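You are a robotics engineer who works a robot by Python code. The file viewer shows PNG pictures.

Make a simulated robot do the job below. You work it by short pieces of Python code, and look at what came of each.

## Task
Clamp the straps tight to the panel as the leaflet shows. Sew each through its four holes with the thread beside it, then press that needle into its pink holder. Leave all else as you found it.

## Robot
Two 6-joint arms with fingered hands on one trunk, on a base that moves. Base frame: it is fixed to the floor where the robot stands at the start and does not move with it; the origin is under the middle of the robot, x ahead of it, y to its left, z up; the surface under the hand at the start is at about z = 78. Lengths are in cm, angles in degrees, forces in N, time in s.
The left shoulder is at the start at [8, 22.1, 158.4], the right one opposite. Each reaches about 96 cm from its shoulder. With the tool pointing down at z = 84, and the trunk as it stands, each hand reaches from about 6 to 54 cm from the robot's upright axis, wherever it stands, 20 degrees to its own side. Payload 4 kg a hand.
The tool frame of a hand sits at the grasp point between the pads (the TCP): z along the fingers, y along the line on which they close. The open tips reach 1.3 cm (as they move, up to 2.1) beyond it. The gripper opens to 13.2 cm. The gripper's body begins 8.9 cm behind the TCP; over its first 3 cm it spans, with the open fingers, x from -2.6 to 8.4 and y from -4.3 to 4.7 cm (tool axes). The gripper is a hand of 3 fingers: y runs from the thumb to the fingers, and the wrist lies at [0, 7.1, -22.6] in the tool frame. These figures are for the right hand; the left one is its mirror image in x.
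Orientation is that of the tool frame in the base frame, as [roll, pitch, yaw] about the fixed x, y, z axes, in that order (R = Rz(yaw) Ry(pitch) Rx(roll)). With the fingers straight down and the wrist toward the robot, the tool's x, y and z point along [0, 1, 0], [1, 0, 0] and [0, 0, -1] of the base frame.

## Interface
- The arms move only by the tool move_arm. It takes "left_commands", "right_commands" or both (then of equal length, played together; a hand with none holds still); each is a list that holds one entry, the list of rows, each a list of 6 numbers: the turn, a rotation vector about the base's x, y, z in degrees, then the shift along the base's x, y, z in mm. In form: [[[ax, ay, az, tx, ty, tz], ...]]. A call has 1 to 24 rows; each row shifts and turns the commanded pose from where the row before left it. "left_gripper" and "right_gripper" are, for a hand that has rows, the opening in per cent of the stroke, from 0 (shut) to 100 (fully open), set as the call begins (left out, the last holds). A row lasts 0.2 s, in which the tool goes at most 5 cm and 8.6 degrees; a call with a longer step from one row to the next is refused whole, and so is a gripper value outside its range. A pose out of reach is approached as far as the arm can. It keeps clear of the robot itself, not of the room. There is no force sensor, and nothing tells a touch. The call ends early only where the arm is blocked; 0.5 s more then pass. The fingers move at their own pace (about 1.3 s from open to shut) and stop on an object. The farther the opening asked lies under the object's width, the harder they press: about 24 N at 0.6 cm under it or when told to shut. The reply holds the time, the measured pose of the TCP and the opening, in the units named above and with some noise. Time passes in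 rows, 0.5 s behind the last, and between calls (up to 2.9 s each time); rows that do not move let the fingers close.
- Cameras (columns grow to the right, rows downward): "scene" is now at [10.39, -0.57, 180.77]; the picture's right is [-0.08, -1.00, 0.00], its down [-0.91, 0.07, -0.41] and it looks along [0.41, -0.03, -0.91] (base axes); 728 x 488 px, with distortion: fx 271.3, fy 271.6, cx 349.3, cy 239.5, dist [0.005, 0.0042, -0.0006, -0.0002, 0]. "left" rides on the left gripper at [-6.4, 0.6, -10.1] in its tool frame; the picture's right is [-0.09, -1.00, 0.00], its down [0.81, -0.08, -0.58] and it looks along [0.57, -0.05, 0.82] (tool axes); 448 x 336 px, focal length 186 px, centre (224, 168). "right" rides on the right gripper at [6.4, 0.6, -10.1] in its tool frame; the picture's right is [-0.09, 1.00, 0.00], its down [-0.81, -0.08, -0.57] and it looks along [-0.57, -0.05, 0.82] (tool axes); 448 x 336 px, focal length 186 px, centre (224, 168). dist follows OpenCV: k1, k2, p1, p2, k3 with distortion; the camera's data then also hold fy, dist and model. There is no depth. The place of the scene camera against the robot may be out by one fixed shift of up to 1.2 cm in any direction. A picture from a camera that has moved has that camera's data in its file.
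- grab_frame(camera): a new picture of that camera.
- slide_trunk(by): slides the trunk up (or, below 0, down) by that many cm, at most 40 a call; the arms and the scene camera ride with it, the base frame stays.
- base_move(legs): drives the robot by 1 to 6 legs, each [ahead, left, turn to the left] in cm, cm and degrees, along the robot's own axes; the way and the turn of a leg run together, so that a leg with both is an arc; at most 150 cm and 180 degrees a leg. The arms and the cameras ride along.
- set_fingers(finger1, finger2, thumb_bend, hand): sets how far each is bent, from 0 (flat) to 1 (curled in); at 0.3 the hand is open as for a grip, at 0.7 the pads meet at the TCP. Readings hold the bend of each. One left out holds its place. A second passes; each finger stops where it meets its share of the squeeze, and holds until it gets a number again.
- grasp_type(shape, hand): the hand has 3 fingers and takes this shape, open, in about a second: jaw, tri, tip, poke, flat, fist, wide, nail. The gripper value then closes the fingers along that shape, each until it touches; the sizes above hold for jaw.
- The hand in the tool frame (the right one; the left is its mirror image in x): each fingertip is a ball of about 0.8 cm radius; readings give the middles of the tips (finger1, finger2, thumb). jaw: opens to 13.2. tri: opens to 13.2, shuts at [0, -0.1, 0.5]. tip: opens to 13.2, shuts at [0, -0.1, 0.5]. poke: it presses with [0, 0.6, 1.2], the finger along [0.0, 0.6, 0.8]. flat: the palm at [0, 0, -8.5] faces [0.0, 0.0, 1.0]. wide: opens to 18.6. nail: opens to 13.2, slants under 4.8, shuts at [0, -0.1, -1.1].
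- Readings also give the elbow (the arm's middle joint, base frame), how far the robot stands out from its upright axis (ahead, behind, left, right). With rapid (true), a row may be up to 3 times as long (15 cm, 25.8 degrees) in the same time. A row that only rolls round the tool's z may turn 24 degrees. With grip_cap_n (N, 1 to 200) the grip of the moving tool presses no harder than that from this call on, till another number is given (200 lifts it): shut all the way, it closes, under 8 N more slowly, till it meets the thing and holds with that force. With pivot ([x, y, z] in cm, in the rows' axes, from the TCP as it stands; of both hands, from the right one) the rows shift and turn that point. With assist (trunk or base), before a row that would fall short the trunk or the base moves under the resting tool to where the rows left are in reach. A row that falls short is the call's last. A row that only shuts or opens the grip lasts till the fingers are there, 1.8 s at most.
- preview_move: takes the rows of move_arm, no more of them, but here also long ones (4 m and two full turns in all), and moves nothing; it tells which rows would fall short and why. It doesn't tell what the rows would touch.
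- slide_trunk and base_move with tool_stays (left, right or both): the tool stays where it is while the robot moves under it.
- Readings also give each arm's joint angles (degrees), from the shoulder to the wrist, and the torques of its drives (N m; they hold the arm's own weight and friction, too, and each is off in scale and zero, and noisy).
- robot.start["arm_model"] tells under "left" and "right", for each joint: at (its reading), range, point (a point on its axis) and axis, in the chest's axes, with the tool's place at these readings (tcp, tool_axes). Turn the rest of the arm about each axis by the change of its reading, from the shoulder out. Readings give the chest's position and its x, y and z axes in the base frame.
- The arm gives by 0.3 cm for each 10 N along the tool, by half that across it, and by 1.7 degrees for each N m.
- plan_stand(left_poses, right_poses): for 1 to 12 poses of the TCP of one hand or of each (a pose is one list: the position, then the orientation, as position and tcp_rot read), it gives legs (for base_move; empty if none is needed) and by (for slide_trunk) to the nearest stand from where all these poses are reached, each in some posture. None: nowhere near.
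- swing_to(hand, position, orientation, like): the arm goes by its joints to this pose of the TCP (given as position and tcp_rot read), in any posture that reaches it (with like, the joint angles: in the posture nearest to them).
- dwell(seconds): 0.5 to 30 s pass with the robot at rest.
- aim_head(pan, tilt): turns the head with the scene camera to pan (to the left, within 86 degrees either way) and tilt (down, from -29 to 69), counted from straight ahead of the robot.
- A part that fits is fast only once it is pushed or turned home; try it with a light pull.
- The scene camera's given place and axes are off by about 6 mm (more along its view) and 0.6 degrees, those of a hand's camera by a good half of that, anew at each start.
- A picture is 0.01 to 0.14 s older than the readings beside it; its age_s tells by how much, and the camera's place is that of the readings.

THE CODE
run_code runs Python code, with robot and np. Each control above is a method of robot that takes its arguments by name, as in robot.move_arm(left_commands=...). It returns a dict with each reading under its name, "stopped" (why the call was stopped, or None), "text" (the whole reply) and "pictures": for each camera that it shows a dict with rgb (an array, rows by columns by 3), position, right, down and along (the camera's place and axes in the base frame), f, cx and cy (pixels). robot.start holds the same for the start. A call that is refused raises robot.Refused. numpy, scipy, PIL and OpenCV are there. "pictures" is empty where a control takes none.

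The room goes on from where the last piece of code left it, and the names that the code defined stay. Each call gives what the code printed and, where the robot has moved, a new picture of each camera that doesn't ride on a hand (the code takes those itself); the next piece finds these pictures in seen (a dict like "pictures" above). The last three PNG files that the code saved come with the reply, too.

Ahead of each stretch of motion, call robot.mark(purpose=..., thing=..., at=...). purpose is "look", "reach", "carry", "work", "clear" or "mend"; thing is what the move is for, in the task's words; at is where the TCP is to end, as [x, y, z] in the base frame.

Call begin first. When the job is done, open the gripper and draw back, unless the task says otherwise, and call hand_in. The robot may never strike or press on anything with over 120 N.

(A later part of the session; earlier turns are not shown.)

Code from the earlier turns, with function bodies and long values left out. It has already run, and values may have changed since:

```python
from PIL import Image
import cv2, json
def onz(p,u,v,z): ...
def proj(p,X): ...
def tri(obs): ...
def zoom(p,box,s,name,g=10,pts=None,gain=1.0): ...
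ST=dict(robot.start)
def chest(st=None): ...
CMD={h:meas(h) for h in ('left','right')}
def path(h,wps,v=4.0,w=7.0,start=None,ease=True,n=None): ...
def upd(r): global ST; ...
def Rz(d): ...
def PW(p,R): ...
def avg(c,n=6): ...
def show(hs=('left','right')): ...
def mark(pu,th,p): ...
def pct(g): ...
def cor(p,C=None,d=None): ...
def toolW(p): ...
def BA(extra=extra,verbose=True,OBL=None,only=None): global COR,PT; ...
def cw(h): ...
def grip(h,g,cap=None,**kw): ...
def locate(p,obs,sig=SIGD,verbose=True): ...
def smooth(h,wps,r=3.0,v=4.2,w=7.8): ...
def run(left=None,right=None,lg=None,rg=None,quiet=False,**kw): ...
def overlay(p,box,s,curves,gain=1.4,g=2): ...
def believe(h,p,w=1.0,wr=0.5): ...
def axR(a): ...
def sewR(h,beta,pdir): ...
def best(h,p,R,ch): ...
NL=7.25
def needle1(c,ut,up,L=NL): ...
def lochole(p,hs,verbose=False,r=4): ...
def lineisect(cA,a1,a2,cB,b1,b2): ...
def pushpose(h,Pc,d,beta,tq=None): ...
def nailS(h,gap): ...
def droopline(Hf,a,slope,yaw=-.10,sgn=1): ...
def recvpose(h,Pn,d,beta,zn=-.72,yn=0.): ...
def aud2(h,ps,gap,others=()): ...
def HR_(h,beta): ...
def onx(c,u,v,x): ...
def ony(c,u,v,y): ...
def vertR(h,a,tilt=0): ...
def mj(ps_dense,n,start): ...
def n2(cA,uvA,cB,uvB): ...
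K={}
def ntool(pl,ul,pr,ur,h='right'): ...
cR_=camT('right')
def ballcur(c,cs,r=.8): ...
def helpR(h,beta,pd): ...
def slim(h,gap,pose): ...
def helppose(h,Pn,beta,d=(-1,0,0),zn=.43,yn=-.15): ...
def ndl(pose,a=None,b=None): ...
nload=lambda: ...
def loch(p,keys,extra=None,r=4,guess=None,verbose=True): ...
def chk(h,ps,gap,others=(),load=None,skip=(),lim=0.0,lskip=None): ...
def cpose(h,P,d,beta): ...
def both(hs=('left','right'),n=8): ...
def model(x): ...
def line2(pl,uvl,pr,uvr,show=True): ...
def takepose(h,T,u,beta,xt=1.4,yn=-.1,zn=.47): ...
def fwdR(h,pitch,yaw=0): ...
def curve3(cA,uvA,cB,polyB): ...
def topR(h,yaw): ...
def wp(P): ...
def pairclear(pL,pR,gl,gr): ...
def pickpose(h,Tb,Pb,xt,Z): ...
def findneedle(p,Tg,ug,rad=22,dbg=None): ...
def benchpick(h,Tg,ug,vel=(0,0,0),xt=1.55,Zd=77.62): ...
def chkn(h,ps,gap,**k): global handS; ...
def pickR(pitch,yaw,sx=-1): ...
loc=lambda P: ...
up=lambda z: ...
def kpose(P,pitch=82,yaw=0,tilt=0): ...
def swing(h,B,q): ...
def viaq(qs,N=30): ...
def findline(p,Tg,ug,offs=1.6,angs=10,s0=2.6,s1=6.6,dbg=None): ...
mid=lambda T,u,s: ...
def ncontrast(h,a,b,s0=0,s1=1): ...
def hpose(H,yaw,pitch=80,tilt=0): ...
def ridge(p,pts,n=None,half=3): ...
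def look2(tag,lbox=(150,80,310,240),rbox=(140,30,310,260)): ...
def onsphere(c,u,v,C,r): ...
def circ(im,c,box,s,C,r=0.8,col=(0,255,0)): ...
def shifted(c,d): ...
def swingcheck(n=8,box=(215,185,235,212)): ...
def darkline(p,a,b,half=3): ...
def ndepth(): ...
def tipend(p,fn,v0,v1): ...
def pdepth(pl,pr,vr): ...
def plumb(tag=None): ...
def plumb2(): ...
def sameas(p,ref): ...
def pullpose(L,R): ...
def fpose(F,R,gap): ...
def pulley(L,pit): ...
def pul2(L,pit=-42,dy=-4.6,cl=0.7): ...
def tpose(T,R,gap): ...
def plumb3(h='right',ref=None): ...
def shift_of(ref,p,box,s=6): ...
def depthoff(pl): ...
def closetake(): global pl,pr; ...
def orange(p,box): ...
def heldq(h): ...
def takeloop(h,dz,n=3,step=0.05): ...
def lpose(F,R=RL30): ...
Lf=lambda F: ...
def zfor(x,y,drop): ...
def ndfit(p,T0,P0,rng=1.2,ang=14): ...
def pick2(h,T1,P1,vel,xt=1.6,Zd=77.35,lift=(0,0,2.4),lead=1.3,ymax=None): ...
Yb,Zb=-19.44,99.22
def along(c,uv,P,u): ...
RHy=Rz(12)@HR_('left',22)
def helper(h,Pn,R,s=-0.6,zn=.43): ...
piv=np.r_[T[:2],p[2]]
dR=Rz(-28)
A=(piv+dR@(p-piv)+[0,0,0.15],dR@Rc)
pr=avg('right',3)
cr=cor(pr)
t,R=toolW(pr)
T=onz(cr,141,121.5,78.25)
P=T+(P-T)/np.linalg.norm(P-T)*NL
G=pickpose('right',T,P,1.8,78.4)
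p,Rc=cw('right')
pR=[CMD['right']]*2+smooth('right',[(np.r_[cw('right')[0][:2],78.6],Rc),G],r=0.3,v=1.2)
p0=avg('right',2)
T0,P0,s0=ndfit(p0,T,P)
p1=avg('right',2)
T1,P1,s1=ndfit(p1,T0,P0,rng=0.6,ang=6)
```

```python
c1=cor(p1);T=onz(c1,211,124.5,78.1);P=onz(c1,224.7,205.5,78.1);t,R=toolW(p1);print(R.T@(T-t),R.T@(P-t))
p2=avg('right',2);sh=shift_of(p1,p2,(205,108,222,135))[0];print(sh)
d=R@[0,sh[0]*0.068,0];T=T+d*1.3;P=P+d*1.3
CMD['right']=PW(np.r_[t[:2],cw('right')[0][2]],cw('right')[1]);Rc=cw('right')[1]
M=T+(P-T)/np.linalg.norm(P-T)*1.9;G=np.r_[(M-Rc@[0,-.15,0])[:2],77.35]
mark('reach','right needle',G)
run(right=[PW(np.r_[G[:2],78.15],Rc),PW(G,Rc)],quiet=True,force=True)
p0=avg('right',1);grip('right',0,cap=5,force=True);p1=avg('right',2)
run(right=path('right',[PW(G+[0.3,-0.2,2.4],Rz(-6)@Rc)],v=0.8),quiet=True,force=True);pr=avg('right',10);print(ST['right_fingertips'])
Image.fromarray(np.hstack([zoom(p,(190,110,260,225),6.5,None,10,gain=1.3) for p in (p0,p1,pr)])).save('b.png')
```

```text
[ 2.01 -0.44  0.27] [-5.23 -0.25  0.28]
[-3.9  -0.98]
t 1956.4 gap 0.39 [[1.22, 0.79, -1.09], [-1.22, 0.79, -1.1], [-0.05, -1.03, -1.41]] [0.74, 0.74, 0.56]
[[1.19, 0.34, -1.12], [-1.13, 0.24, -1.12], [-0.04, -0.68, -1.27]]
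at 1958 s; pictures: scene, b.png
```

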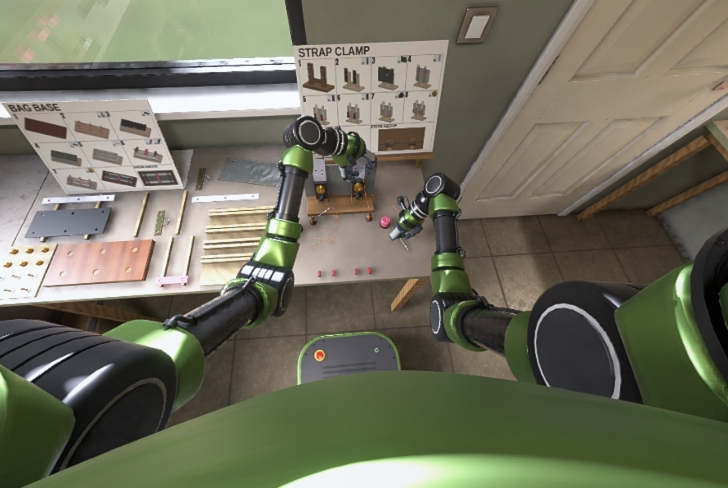

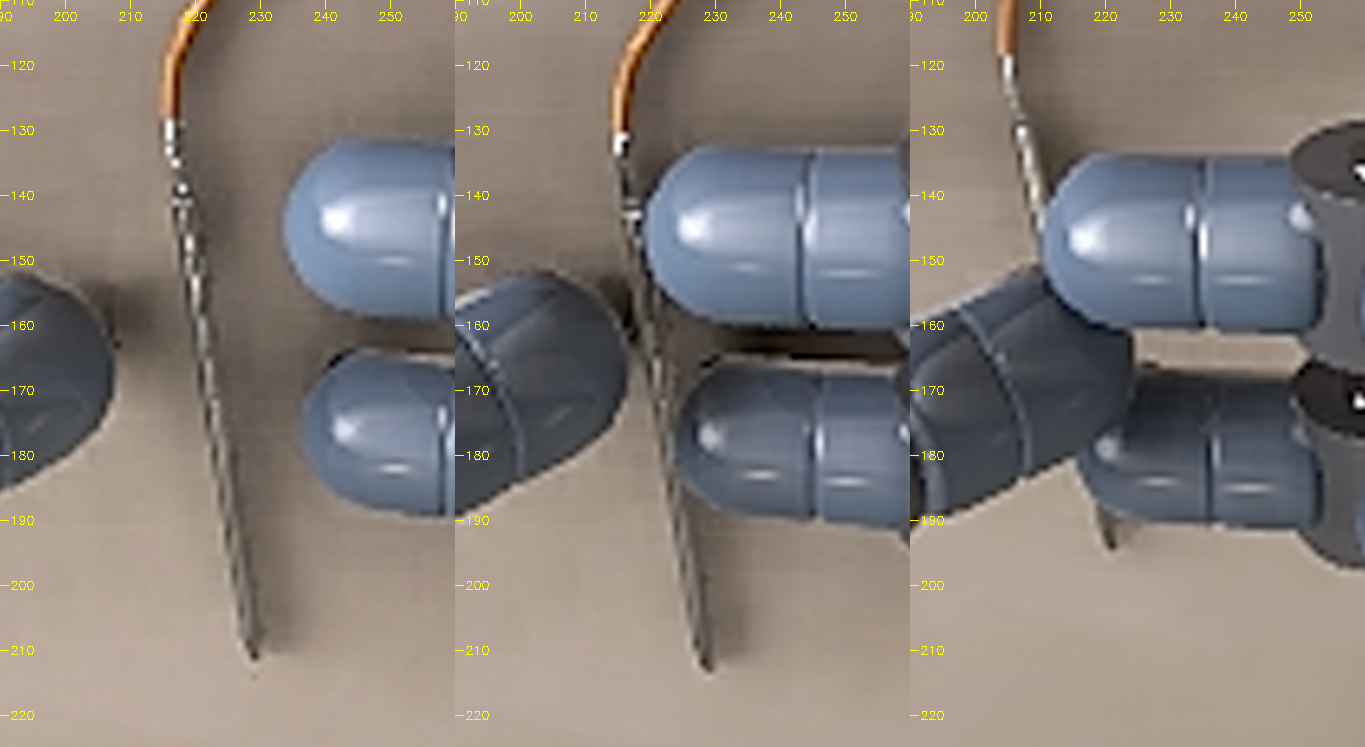

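```python
def tailpoint(p,T,P):
    """refine: tail = end of the orange thread, point = end of the dark line"""
    p['d']=np.zeros(6);c=cor(p);I=np.asarray(p['rgb'],np.float32);T,P,s=ndfit(p,T,P);u=(T-P)/np.linalg.norm(T-P);nn=np.array([-u[1],u[0],0])
    o=(I[...,0]-I[...,2])/(I[...,0]+1);best_=None
    for s_ in np.arange(-0.8,1.0,.04):
        X=T+s_*u+np.outer(np.arange(-.4,.41,.04),nn);q=proj(c,X).astype(np.float32);v=cv2.remap(o,q[:,:1].copy(),q[:,1:].copy(),cv2.INTER_LINEAR).ravel()
        if v.max()>.45: best_=X[v.argmax()];break
    if best_ is not None: P=P+(best_-T);T=best_
    return T,P
def pick3(h,T,P,xt=1.9,Zd=77.42,keepR=False,lift=(0,0,2.4),dR=None):
    kw={('lg' if h=='left' else 'rg'):pct(1.8)};s=1 if h=='right' else -1
    G=pickpose(h,T,P,xt,78.4)
    if keepR is not False: G=(G[0],keepR)
    run(**{h:smooth(h,[G],v=1.0)+[PW(*G)]},**kw,grip_cap_n=15,quiet=True,force=True)
    p=avg(h,3);T,P=tailpoint(p,T,P);t,R=toolW(p);print('in tool',R.T@(T-t),R.T@(P-t));CMD[h]=PW(np.r_[t[:2],cw(h)[0][2]],cw(h)[1])
    G=pickpose(h,T,P,xt,Zd)
    if keepR is not False: G=(np.r_[(T+(P-T)/np.linalg.norm(P-T)*xt-keepR@[0,-.15,0])[:2],Zd],keepR)
    run(**{h:[PW(np.r_[G[0][:2],78.15],G[1]),PW(*G)]},quiet=True,force=True)
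    p0=avg(h,1);grip(h,0,cap=5,force=True)
    for i in range(3):
        if ST[h+'_finger_gap']<0.06: break
        run(**{h:[CMD[h]]*2},quiet=True,force=True);print(ST[h+'_finger_gap'])
    p1=avg(h,2)
    run(**{h:path(h,[PW(G[0]+lift,G[1] if dR is None else dR@G[1])],v=0.8)},quiet=True,force=True);p2=avg(h,10);print(ST[h+'_fingertips'])
    Image.fromarray(np.hstack([zoom(q,(190,110,260,225),6.5,None,10,gain=1.3) for q in (p0,p1,p2)])).save('b.png');return p2
p=avg('right',3);T,P=tailpoint(p,T,P);print(T,P)
mark('mend','right needle: pick it up again',G)
pr=pick3('right',T,P,keepR=Rc,lift=(0.3,-0.2,2.4),dR=Rz(-6))
```

```text
[ 55.05 -31.32  78.1 ] [ 48.88 -35.13  78.1 ]
in tool [2.06 0.02 0.25] [-5.19 -0.11  0.29]
t 1964.0 gap 0.19 [[1.09, 0.74, -1.13], [-1.15, 0.81, -1.13], [0.01, -1.0, -1.3]] [0.74, 0.74, 0.57]
0.0
[[1.24, 0.45, -1.07], [-1.22, 0.45, -1.11], [0.01, -0.63, -1.22]]
at 1966 s; pictures: scene, b.png
```

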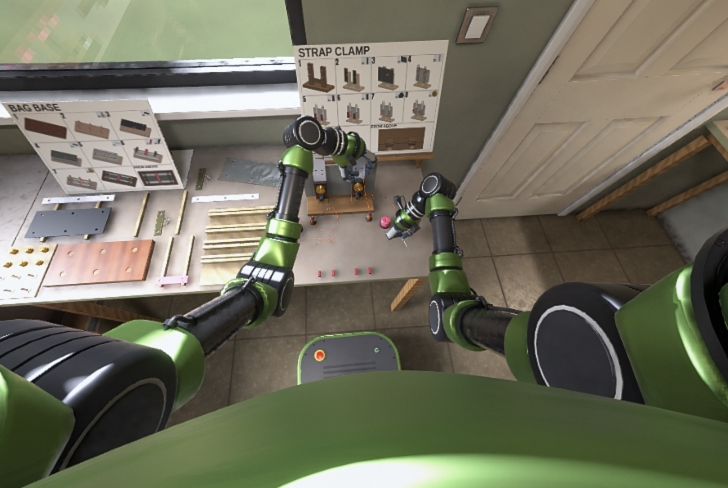

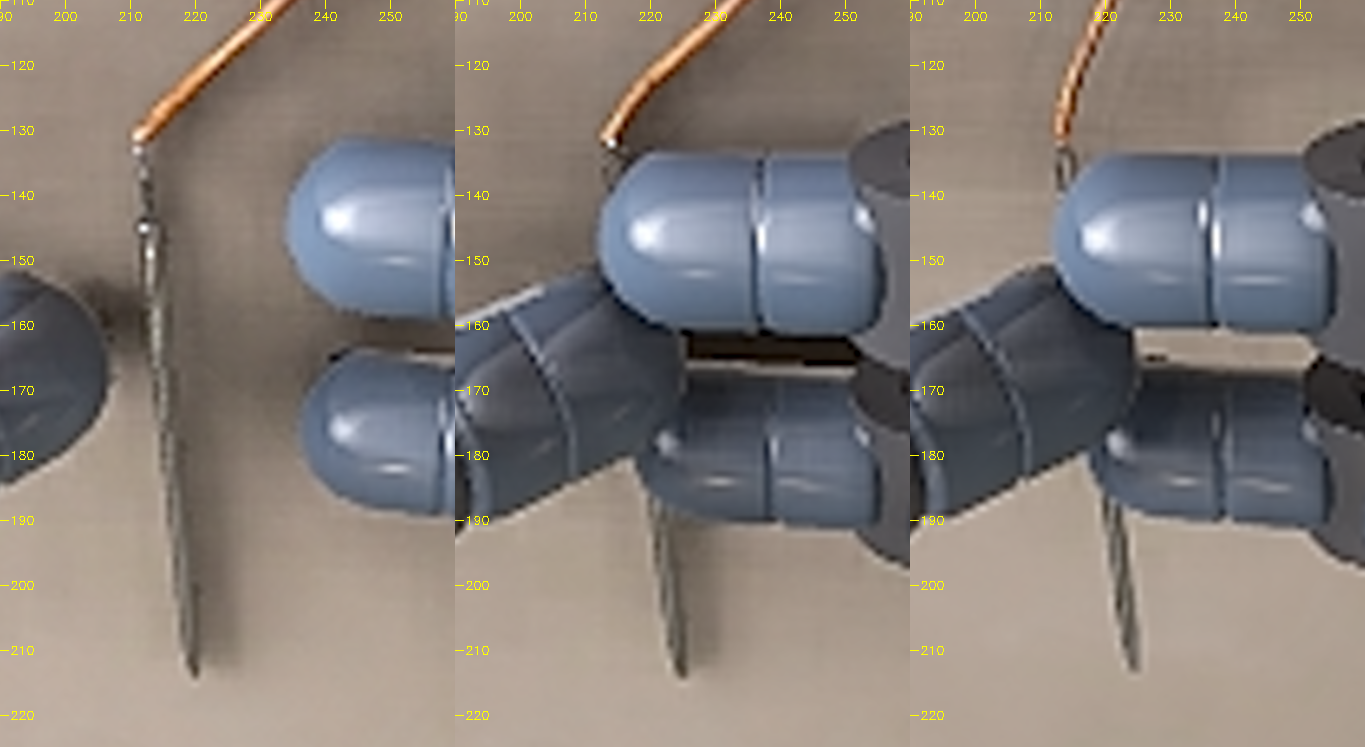

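```python
a,b=needle1(cR_,(213.7,132),(224.6,213.5),L=7.22);print(a,b);nT,nP=a,b
Cpre=cpose('right',(69.7,Yb+0.1,Zb+0.05),[-1,0,0],-48)
pR=smooth('right',[((58,-37,86),sewR('right',-8,[-1,0,0])),((69.5,-34.5,95.5),sewR('right',-33,[-1,0,0])),((75.6,-27,100.5),Cpre[1]),(Cpre[0]+[0.6,-1.0,0.2],Cpre[1]),Cpre],r=2.5,v=2.3)
pc=pairclear([CMD['left']],pR,1.6,0);print(min(pc));assert chkn('right',pR,0,load=nload(),lim=0.1,skip=('table',)) and min(pc)>1
mark('carry','right needle to the back of hole b',Cpre[0])
run(right=pR)
pl,pr=both(n=10);K['s1']=(pl,pr);print(ST['right_fingertips'])
a=zoom(pl,(190,20,280,125),8,None,10,gain=1.5);b=zoom(pr,(195,115,260,235),7,None,10,gain=1.6);Image.fromarray(np.hstack([a,b])).save('a.png')
```

```text
[ 1.82 -0.26 -0.43] [-5.4  -0.27 -0.43]
5.8
right 20 rows env (np.float64(1.0), 'leaf', array([ 75.6, -20.2,  99. ])) other 9.0 load (np.float64(0.83), 'stripR', array([ 75.1, -19.2,  98.8])) margin 5 err 0.00
t 1971.0
right W [ 75.28 -19.46  98.62] err [ 0.17 -0.26 -0.16] rot err [0.13 0.09 0.28] gap 0.0 q [  6.6  42.4  41.9  87.5 -95.8  83.8]
[[1.24, 0.45, -1.07], [-1.22, 0.45, -1.11], [0.01, -0.63, -1.22]]
at 1971 s; pictures: scene, a.png
```

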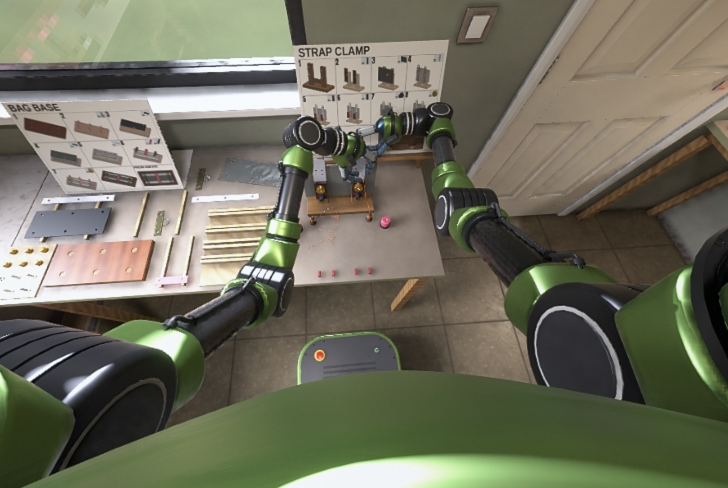

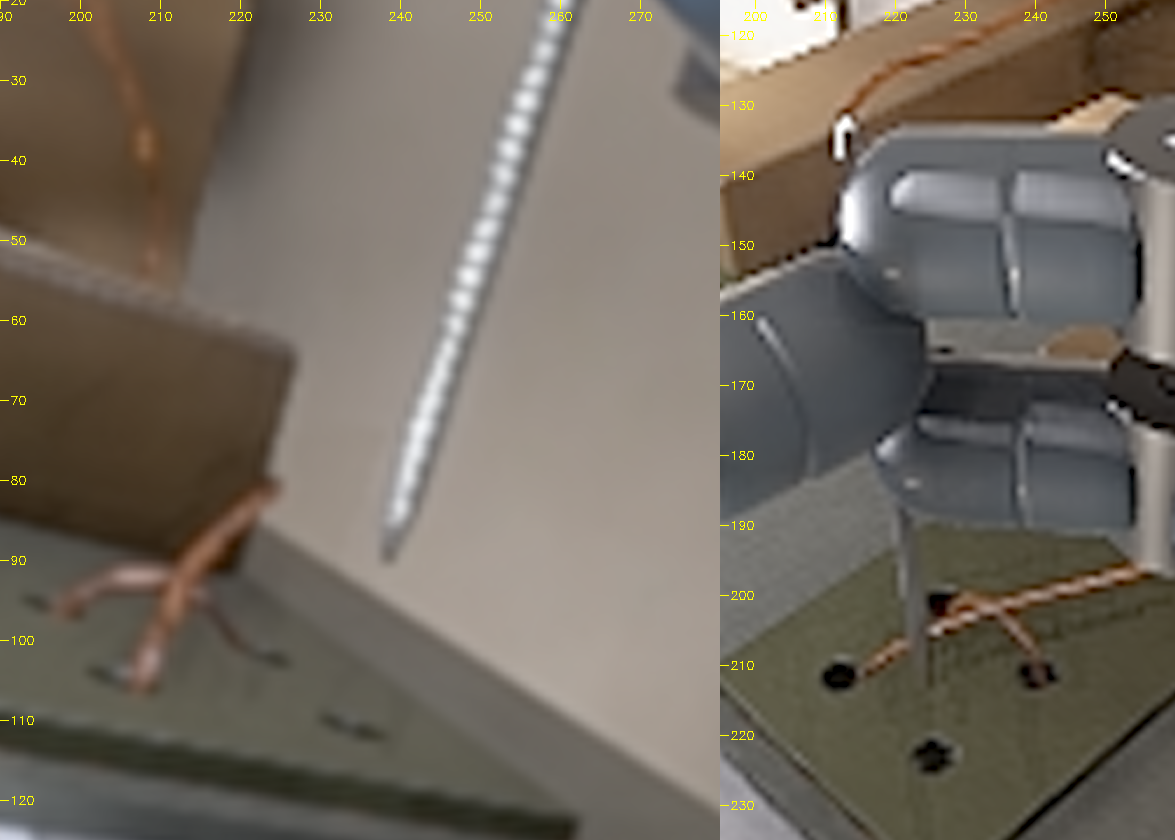

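```python
pl['d']=np.zeros(6);locate(pl,{'bRa':(205.5,104.7),'bRb':(234,110.9),'bRc':(196.5,95.7),'bRd':(222.5,102)})
o=loch(pr,['bRa','bRb','bRd'],guess=[(212,211.5),(225.3,222.8),(240.3,211)],r=3)
cl,cr=cor(pl),cor(pr);t,R=toolW(pr);Q,e=tri([(cl,238.4,90.2),(cr,224.3,213.5)]);print(Q,e,R.T@(Q-t))
P,u=line2(pl,[(260,20),(239.3,86)],pr,[(221,190),(224,211)])
Hc=PT['bRb']*0.5+0.5*np.r_[68.73,PT['sRb'][1:]];print(Hc)
d=np.r_[69.05-Q[0],Hc[1]-Q[1],Hc[2]-Q[2]];print(d)
p,Rc=cw('right');mark('work','right needle through hole b',p+[-4.3,0,0])
run(right=[PW(p+d*[.3,1,1],Rc),PW(p+d*[.7,1,1],Rc),PW(p+d,Rc),PW(p+d,Rc)],quiet=True);show(['right'])
pl,pr=both(n=10);K['s2']=(pl,pr)
a=zoom(pl,(220,80,255,120),18,None,5,gain=1.7);b=zoom(pr,(208,190,244,226),20,None,5,gain=1.8);Image.fromarray(np.hstack([a,b])).save('a.png')
```

```text
locate [-0.03  0.06 -0.02 -0.04 -0.    0.03] res px [-0.5  0.  -0.2 -0.   0.3  0.1  0.4 -0.1]
locate [ 0.06  0.13  0.02 -0.    0.01 -0.06] res px [ 0.1 -0.2 -0.3 -0.1 -0.1 -0. ]
[ 69.85 -19.4   99.14] [[0.2, 0.4], [-0.0, -0.3]] [-5.48 -0.31 -0.34]
line [ 68.3  -19.37  99.1 ] [1.   0.   0.01]
  left [array([-1.2 , -0.11,  0.52]), array([0.  , 0.13, 0.42]), array([1.2 , 0.37, 0.33])]
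  right [array([-1.2 , -0.32, -0.31]), array([ 0.  , -0.33, -0.31]), array([ 1.2 , -0.33, -0.32])]
[ 68.73 -19.42  99.22]
[-0.8  -0.02  0.09]
right W [ 74.48 -19.41  98.82] err [ 0.18 -0.19 -0.05] rot err [0.25 0.02 0.24] gap 0.0 q [  6.7  40.   46.5  87.8 -95.9  86.1]
at 1973 s; pictures: scene, a.png
```

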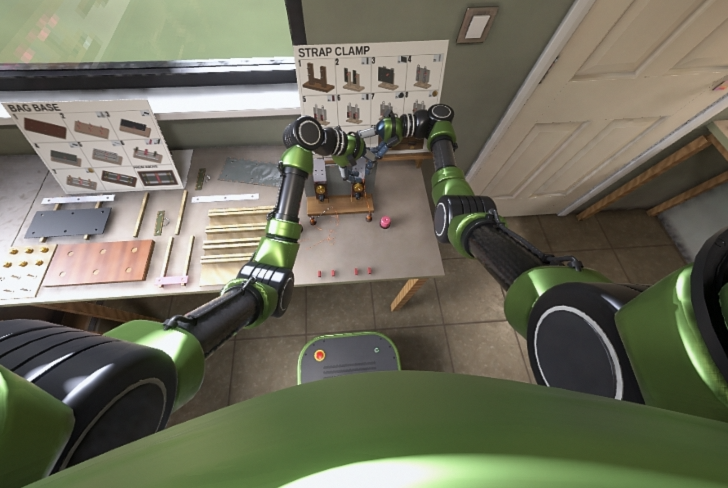

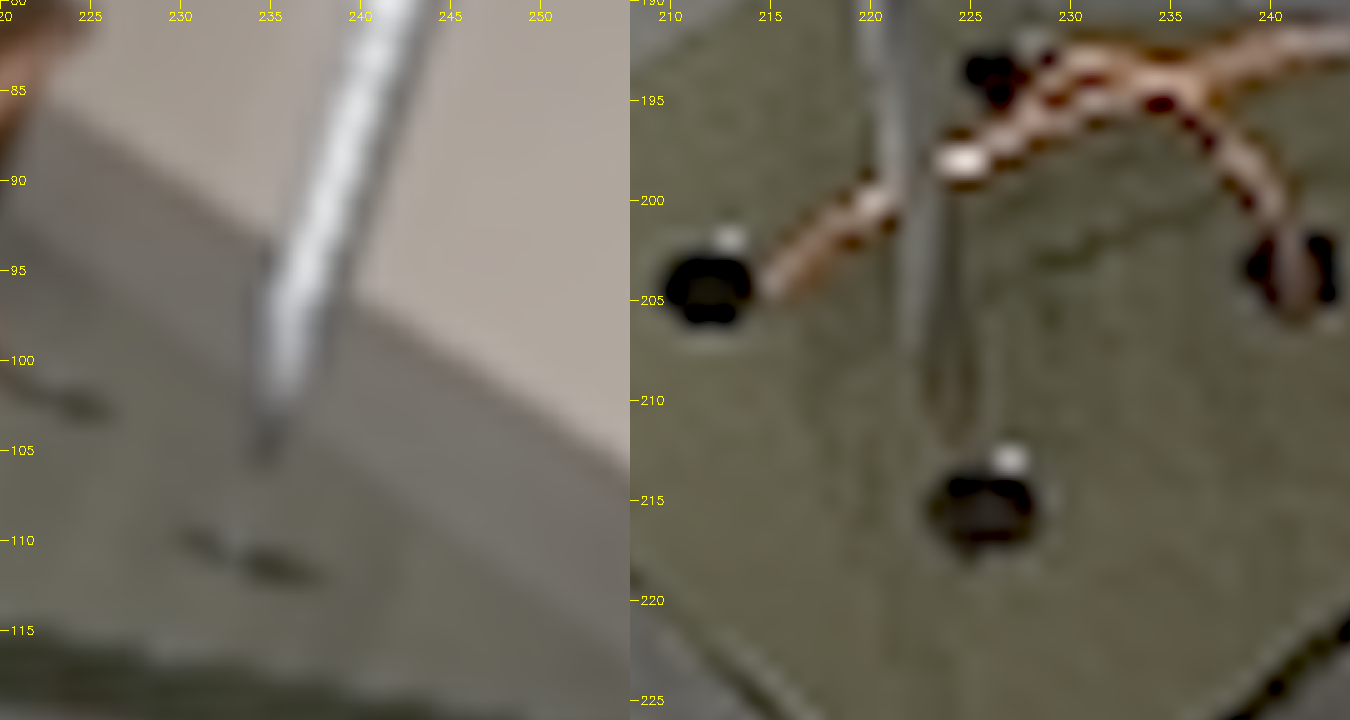

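```python
def tailslip(ref,p): return shift_of(ref,p,(208,124,220,141))
p,Rc=cw('right')
run(right=[PW(p+[-0.25,-0.06,-0.02],Rc),PW(p+[-0.55,-0.06,-0.02],Rc),PW(p+[-0.9,-0.06,-0.02],Rc)],quiet=True);show(['right'])
pl,pr=both(n=8);K['s3']=(pl,pr)
a=zoom(pl,(220,80,255,120),18,None,5,gain=1.7);b=zoom(pr,(208,190,244,226),20,None,5,gain=1.8);c_=np.vstack([zoom(q,(203,118,227,142),15,None,5,gain=1.4) for q in (K['s2'][1],pr)]);Image.fromarray(np.hstack([a,b,c_])).save('a.png')
```

```text
right W [ 73.35 -19.54  98.94] err [-0.05 -0.26  0.09] rot err [0.17 0.07 0.3 ] gap 0.0 q [  6.9  37.5  51.2  88.  -96.1  88.1]
at 1978 s; pictures: scene, a.png
```

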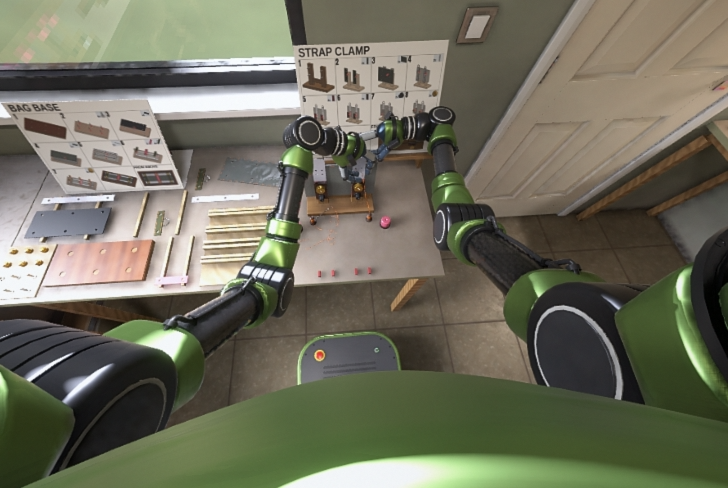

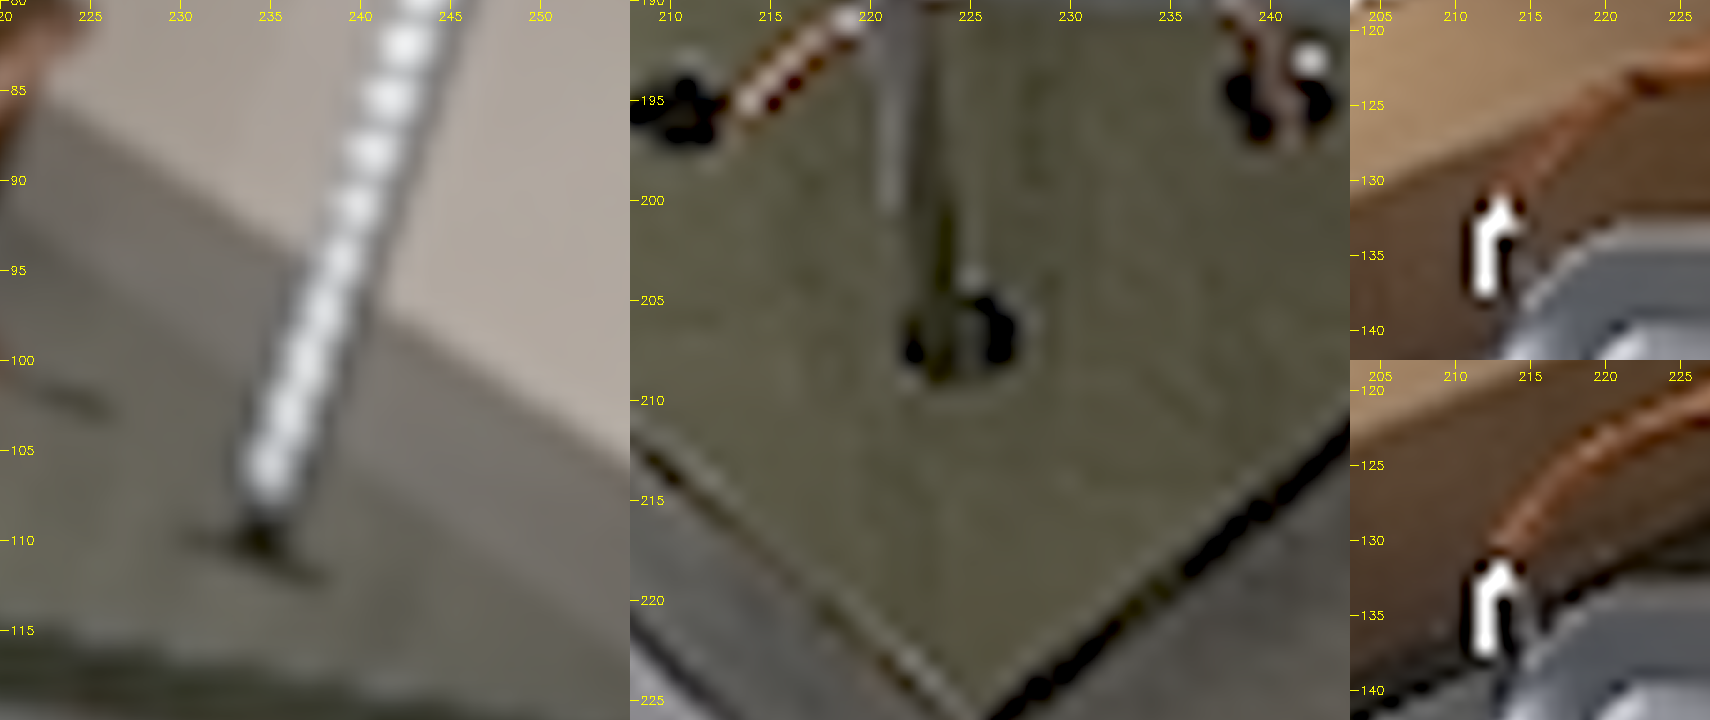

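```python
ref=pr
def white(p):
    a=np.asarray(p['rgb'],float)[105:142,205:219].min(2);V,U=np.nonzero(a>200);return (V.mean()+105 if len(V) else -1)
w0=white(pr)
for dx,dy,dz in ((0.6,0.0,-0.08),(0.9,0.02,-0.02),(0.93,0.02,0)):
    p,Rc=cw('right');run(right=path('right',[PW(p+[-dx,dy,dz],Rc)],n=2),quiet=True);pr=avg('right',3);w=white(pr);print(w0,w,toolW(dict(pr,d=np.zeros(6)))[0])
    if abs(w-w0)>2: break
pl,pr=both(n=8);K['s4']=(pl,pr)
a=zoom(pl,(180,40,270,180),6,None,10,gain=1.5);b=zoom(pr,(190,110,270,230),7,None,10,gain=1.6);Image.fromarray(np.hstack([a,b])).save('a.png')
ps=avg('scene',6);zoom(ps,(340,150,385,195),14,'c.png',g=10)
```

```text
120.66666666666667 132.5 [ 72.66 -19.4   98.71]
at 1983 s; pictures: scene, a.png, c.png
```

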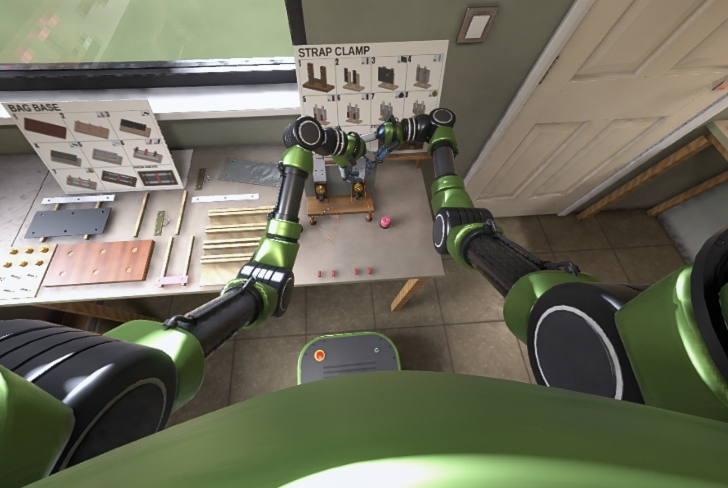

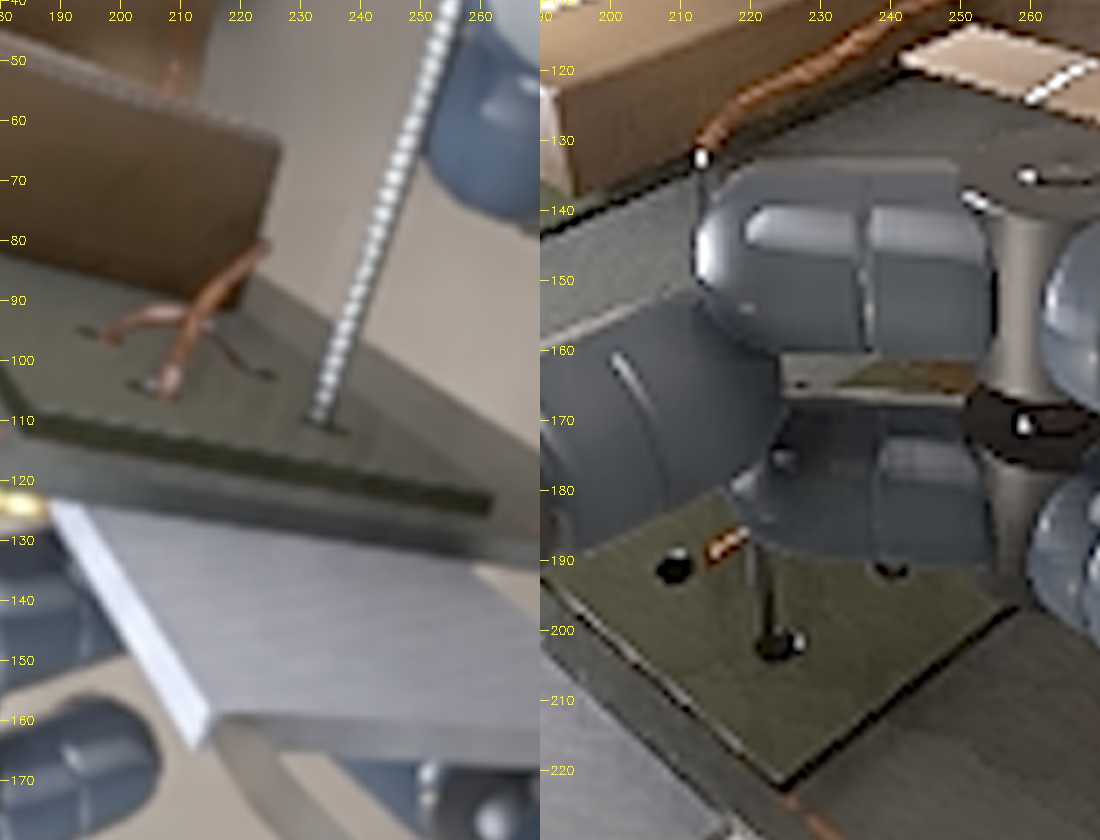

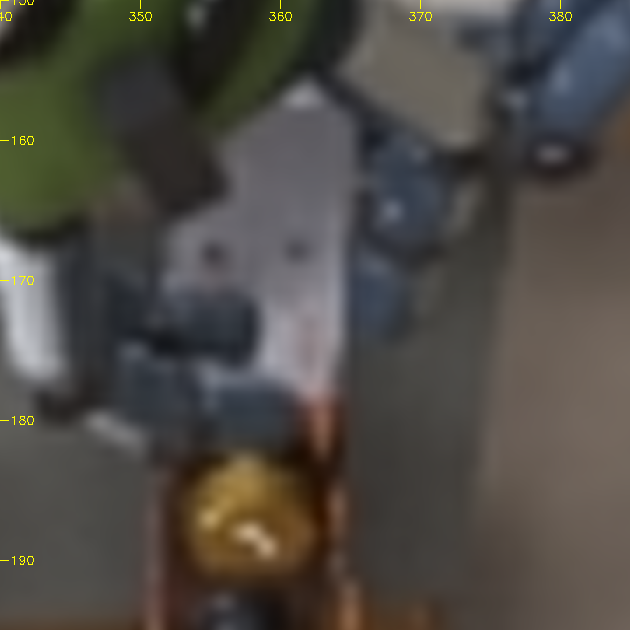

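```python
p,Rc=cw('right');pl['d']=np.zeros(6);locate(pl,{'bRa':(205.5,104.7),'bRb':(234,110.9),'bRc':(196.5,95.7),'bRd':(222.5,102)});believe('left',pl)
Hb=helper('left',(66.47,-19.40,99.2),RHy,zn=0.43);print(Hb[0]-cw('left')[0])
run(right=path('right',[PW(p+[-1.82,0.02,-0.02],Rc)],n=4),left=path('left',[PW(*Hb)],n=4),quiet=True);show(['left','right'])
pl,pr=both(n=8);K['s5']=(pl,pr)
a=zoom(pl,(180,40,270,180),6,None,10,gain=1.5);b=zoom(pr,(190,110,270,230),7,None,10,gain=1.6);Image.fromarray(np.hstack([a,b])).save('a.png')
ps=avg('scene',10);zoom(ps,(340,150,385,195),14,'c.png',g=10)
```

```text
locate [-0.03  0.05 -0.02 -0.04 -0.    0.03] res px [-0.5  0.1 -0.2 -0.   0.3  0.1  0.4 -0.1]
[ 0.27 -0.02  0.06]
left W [ 65.81 -19.46  99.67] err [-0.04 -0.1   0.07] rot err [ 0.21 -0.29  0.32] gap 1.59 q [-17.2  23.6  89.6  52.  -78.1 124. ]
right W [ 70.99 -19.35  98.69] err [ 0.01 -0.09 -0.06] rot err [0.22 0.14 0.18] gap 0.0 q [  7.   32.2  59.9  88.4 -96.3  91.7]
at 1988 s; pictures: scene, a.png, c.png
```

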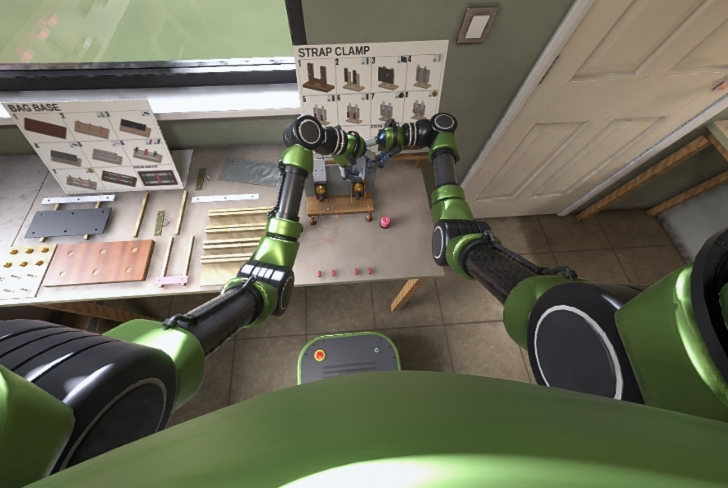

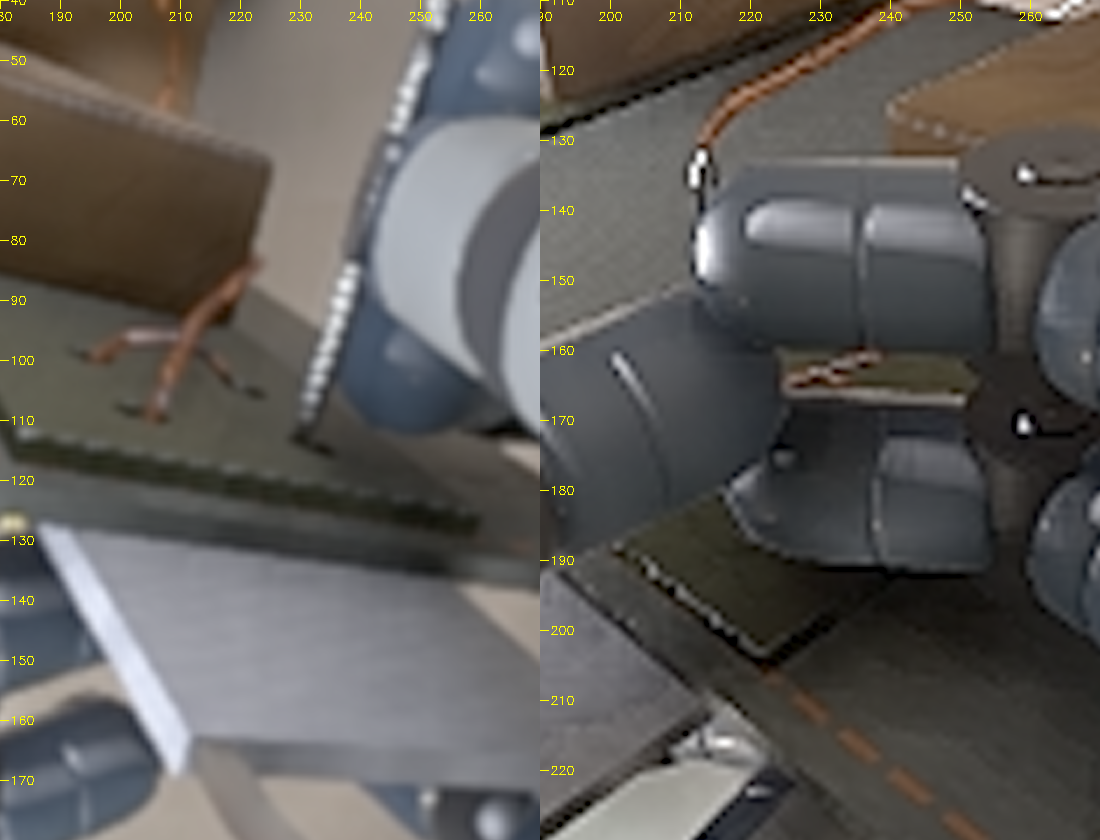

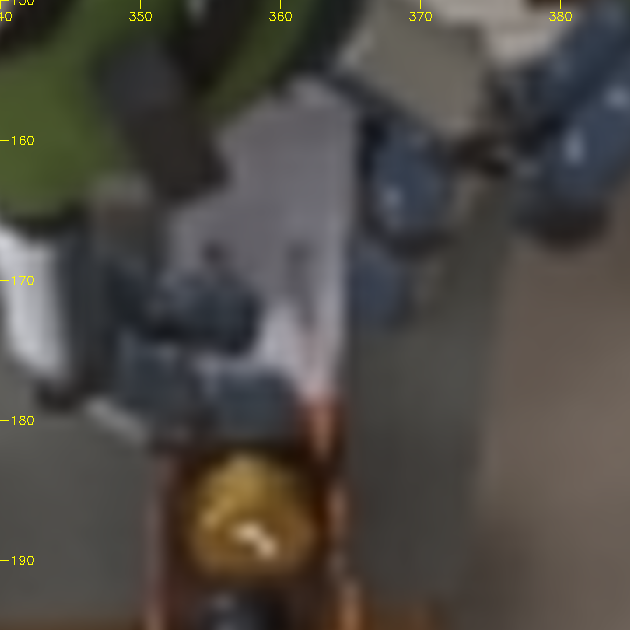

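```python
pl['d']=np.zeros(6);locate(pl,{'bRa':(203.3,108.5),'bRb':(231.7,114.3),'bRc':(194.5,99.5),'bRd':(220.3,105.3)});believe('left',pl);t,R=toolW(pl)
tr,Rr=toolW(dict(pr,d=K['s1'][1]['d']));a,b=tr+Rr@[1.82,-.33,-.32],tr+Rr@[-5.45,-.31,-.33];print(a,b)
N=b+(a-b)*(66.45-b[0])/(a[0]-b[0]);q=R.T@(N-t);print('needle in left tool',q)
p,Rc=cw('left');G=p+Rc@[0,np.clip(q[1],-.15,.15),np.clip(q[2]-0.43,-.12,.12)]
mark('reach','right needle (point)',G)
run(left=[PW(G,Rc)],quiet=True)
run(left=[PW(G+[0.01,0,0],Rc),PW(G,Rc)],lg=0,grip_cap_n=5,quiet=True);print(ST['left_fingertips'])
mark('work','right needle through hole b',G-[7.6,0,0])
xs=np.cumsum([0,0.15,0.4,0.7,0.9,1,1,1,1,0.9,0.55])
run(left=[PW(G-[x,0,0],Rc) for x in xs],right=[CMD['right']],rg=pct(2.2),grip_cap_n=5,quiet=True);print(ST['left_fingertips'])
pl,pr=both(n=3);K['s6']=(pl,pr)
a=zoom(pl,(130,0,330,200),4.2,None,10,gain=1.4);b=zoom(pr,(170,90,310,230),6,None,10,gain=1.6);Image.fromarray(np.hstack([a,b])).save('a.png')
```

```text
locate [ 0.02  0.07 -0.05 -0.04 -0.02  0.02] res px [-0.5  0.1 -0.5  0.1  0.4 -0.1  0.5 -0.2]
[ 72.9  -19.26  99.15] [ 65.63 -19.3   99.16]
needle in left tool [-0.62  0.14  0.46]
[[-1.19, 0.52, 0.52], [1.15, 0.4, 0.4], [0.04, -0.72, 0.37]]
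[[-1.16, 0.37, 0.5], [1.2, 0.24, 0.49], [0.01, -0.65, 0.29]]
at 1994 s; pictures: scene, a.png
```

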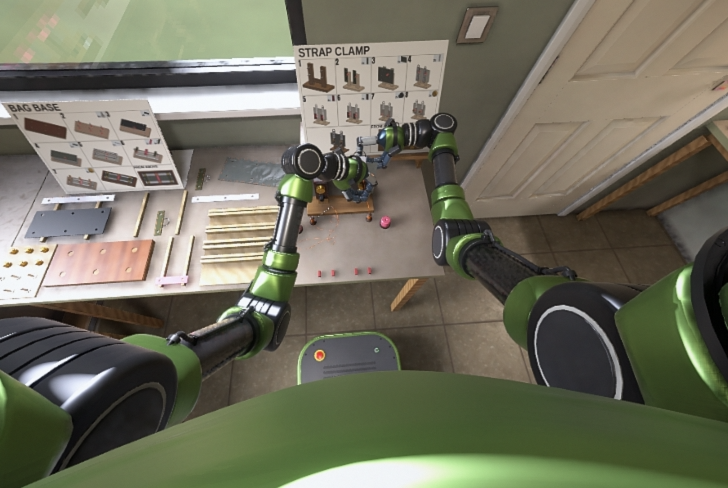

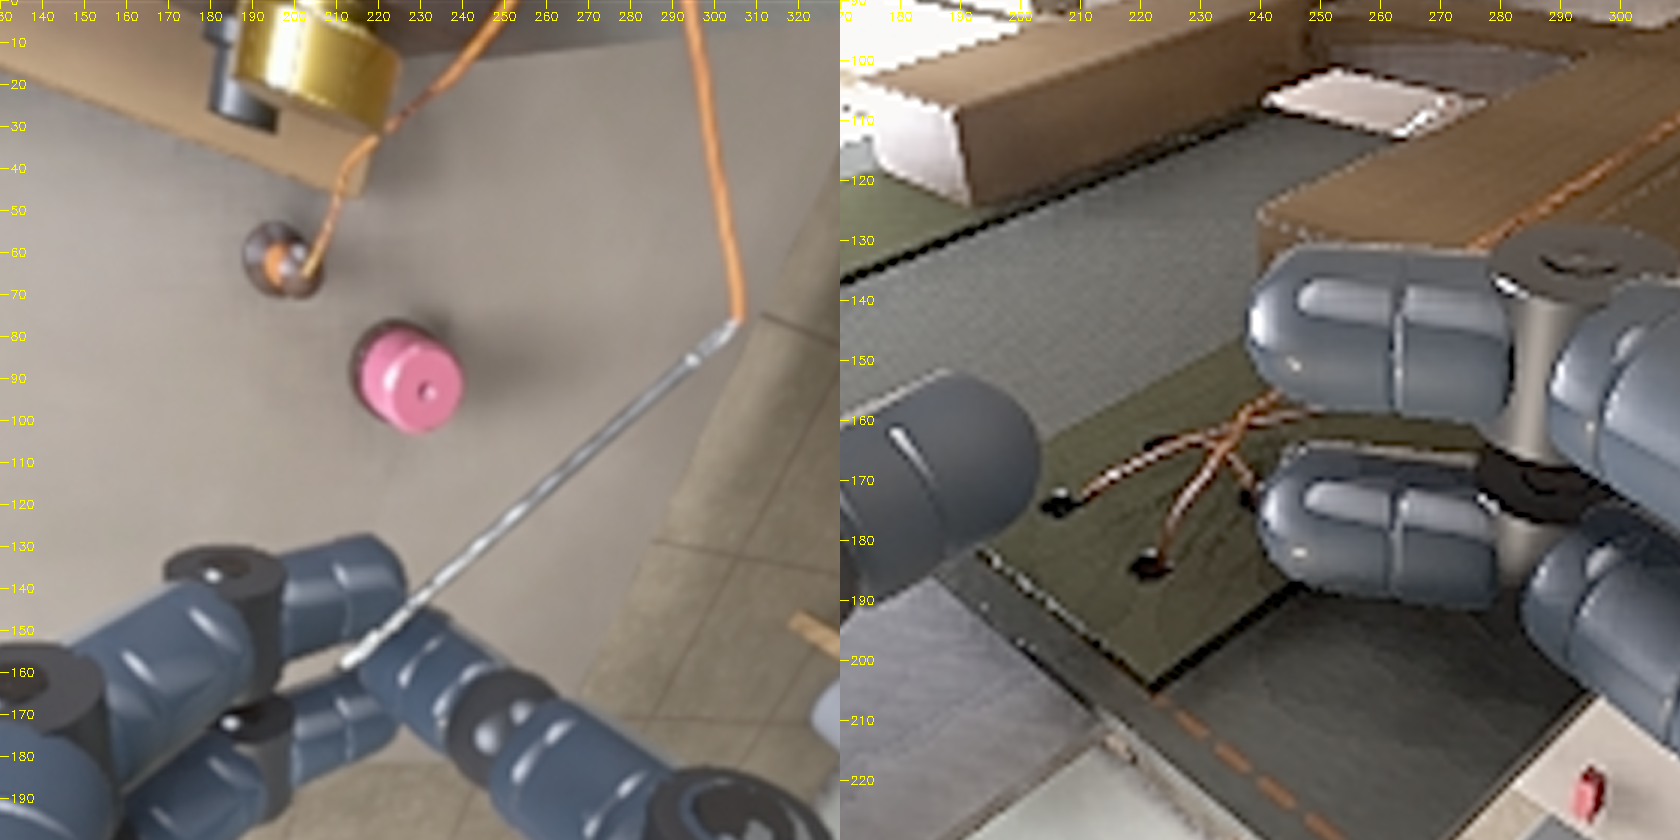

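```python
RD=Rz(20)@HR_('left',10)
pL=smooth('left',[((48,-20.5,102),Rz(18)@HR_('left',16)),((36,-22,109),RD)],r=4,v=1.6)
p,Rc=cw('right');pR=[CMD['right']]*0+smooth('right',[(p-4.0*Rc[:,2]+[0.6,0,0],Rc)],v=1.2)
assert chk('left',pL,0) and chkn('right',pR,2.2);print(min(pairclear(pL,pR,0,2.2)))
mark('work','right thread: draw it through hole b',(36,-22,109))
run(left=pL,right=pR)
pl,pr=both(n=3);K['s7']=(pl,pr)
a=zoom(pl,(130,0,330,200),4.2,None,10,gain=1.4);b=zoom(pr,(150,60,330,200),6,None,10,gain=1.6);Image.fromarray(np.hstack([a,b])).save('a.png')
```

```text
left 17 rows env (np.float64(4.5), 'ring1R', array([ 57.8, -19.3,  99.6])) other 9.0 load (9, '') margin 5 err 0.00
right 5 rows env (np.float64(0.37), 'panelJ', array([ 71. , -19.4,  98.9])) other 9.0 load (9, '') margin 16 err 0.00
6.6
t 1998.0
left W [ 35.98 -22.28 109.04] err [-0.02 -0.28  0.04] rot err [-0.08  0.36 -0.25] gap 0.0 q [-48.8   4.2 141.8  17.2 -97.8 167.8]
right W [ 71.71 -22.41 101.47] err [ 0.13 -0.18  0.05] rot err [0.19 0.07 0.17] gap 2.13 q [  9.9  34.3  60.9  89.  -99.3  94.7]
at 1998 s; pictures: scene, a.png
```

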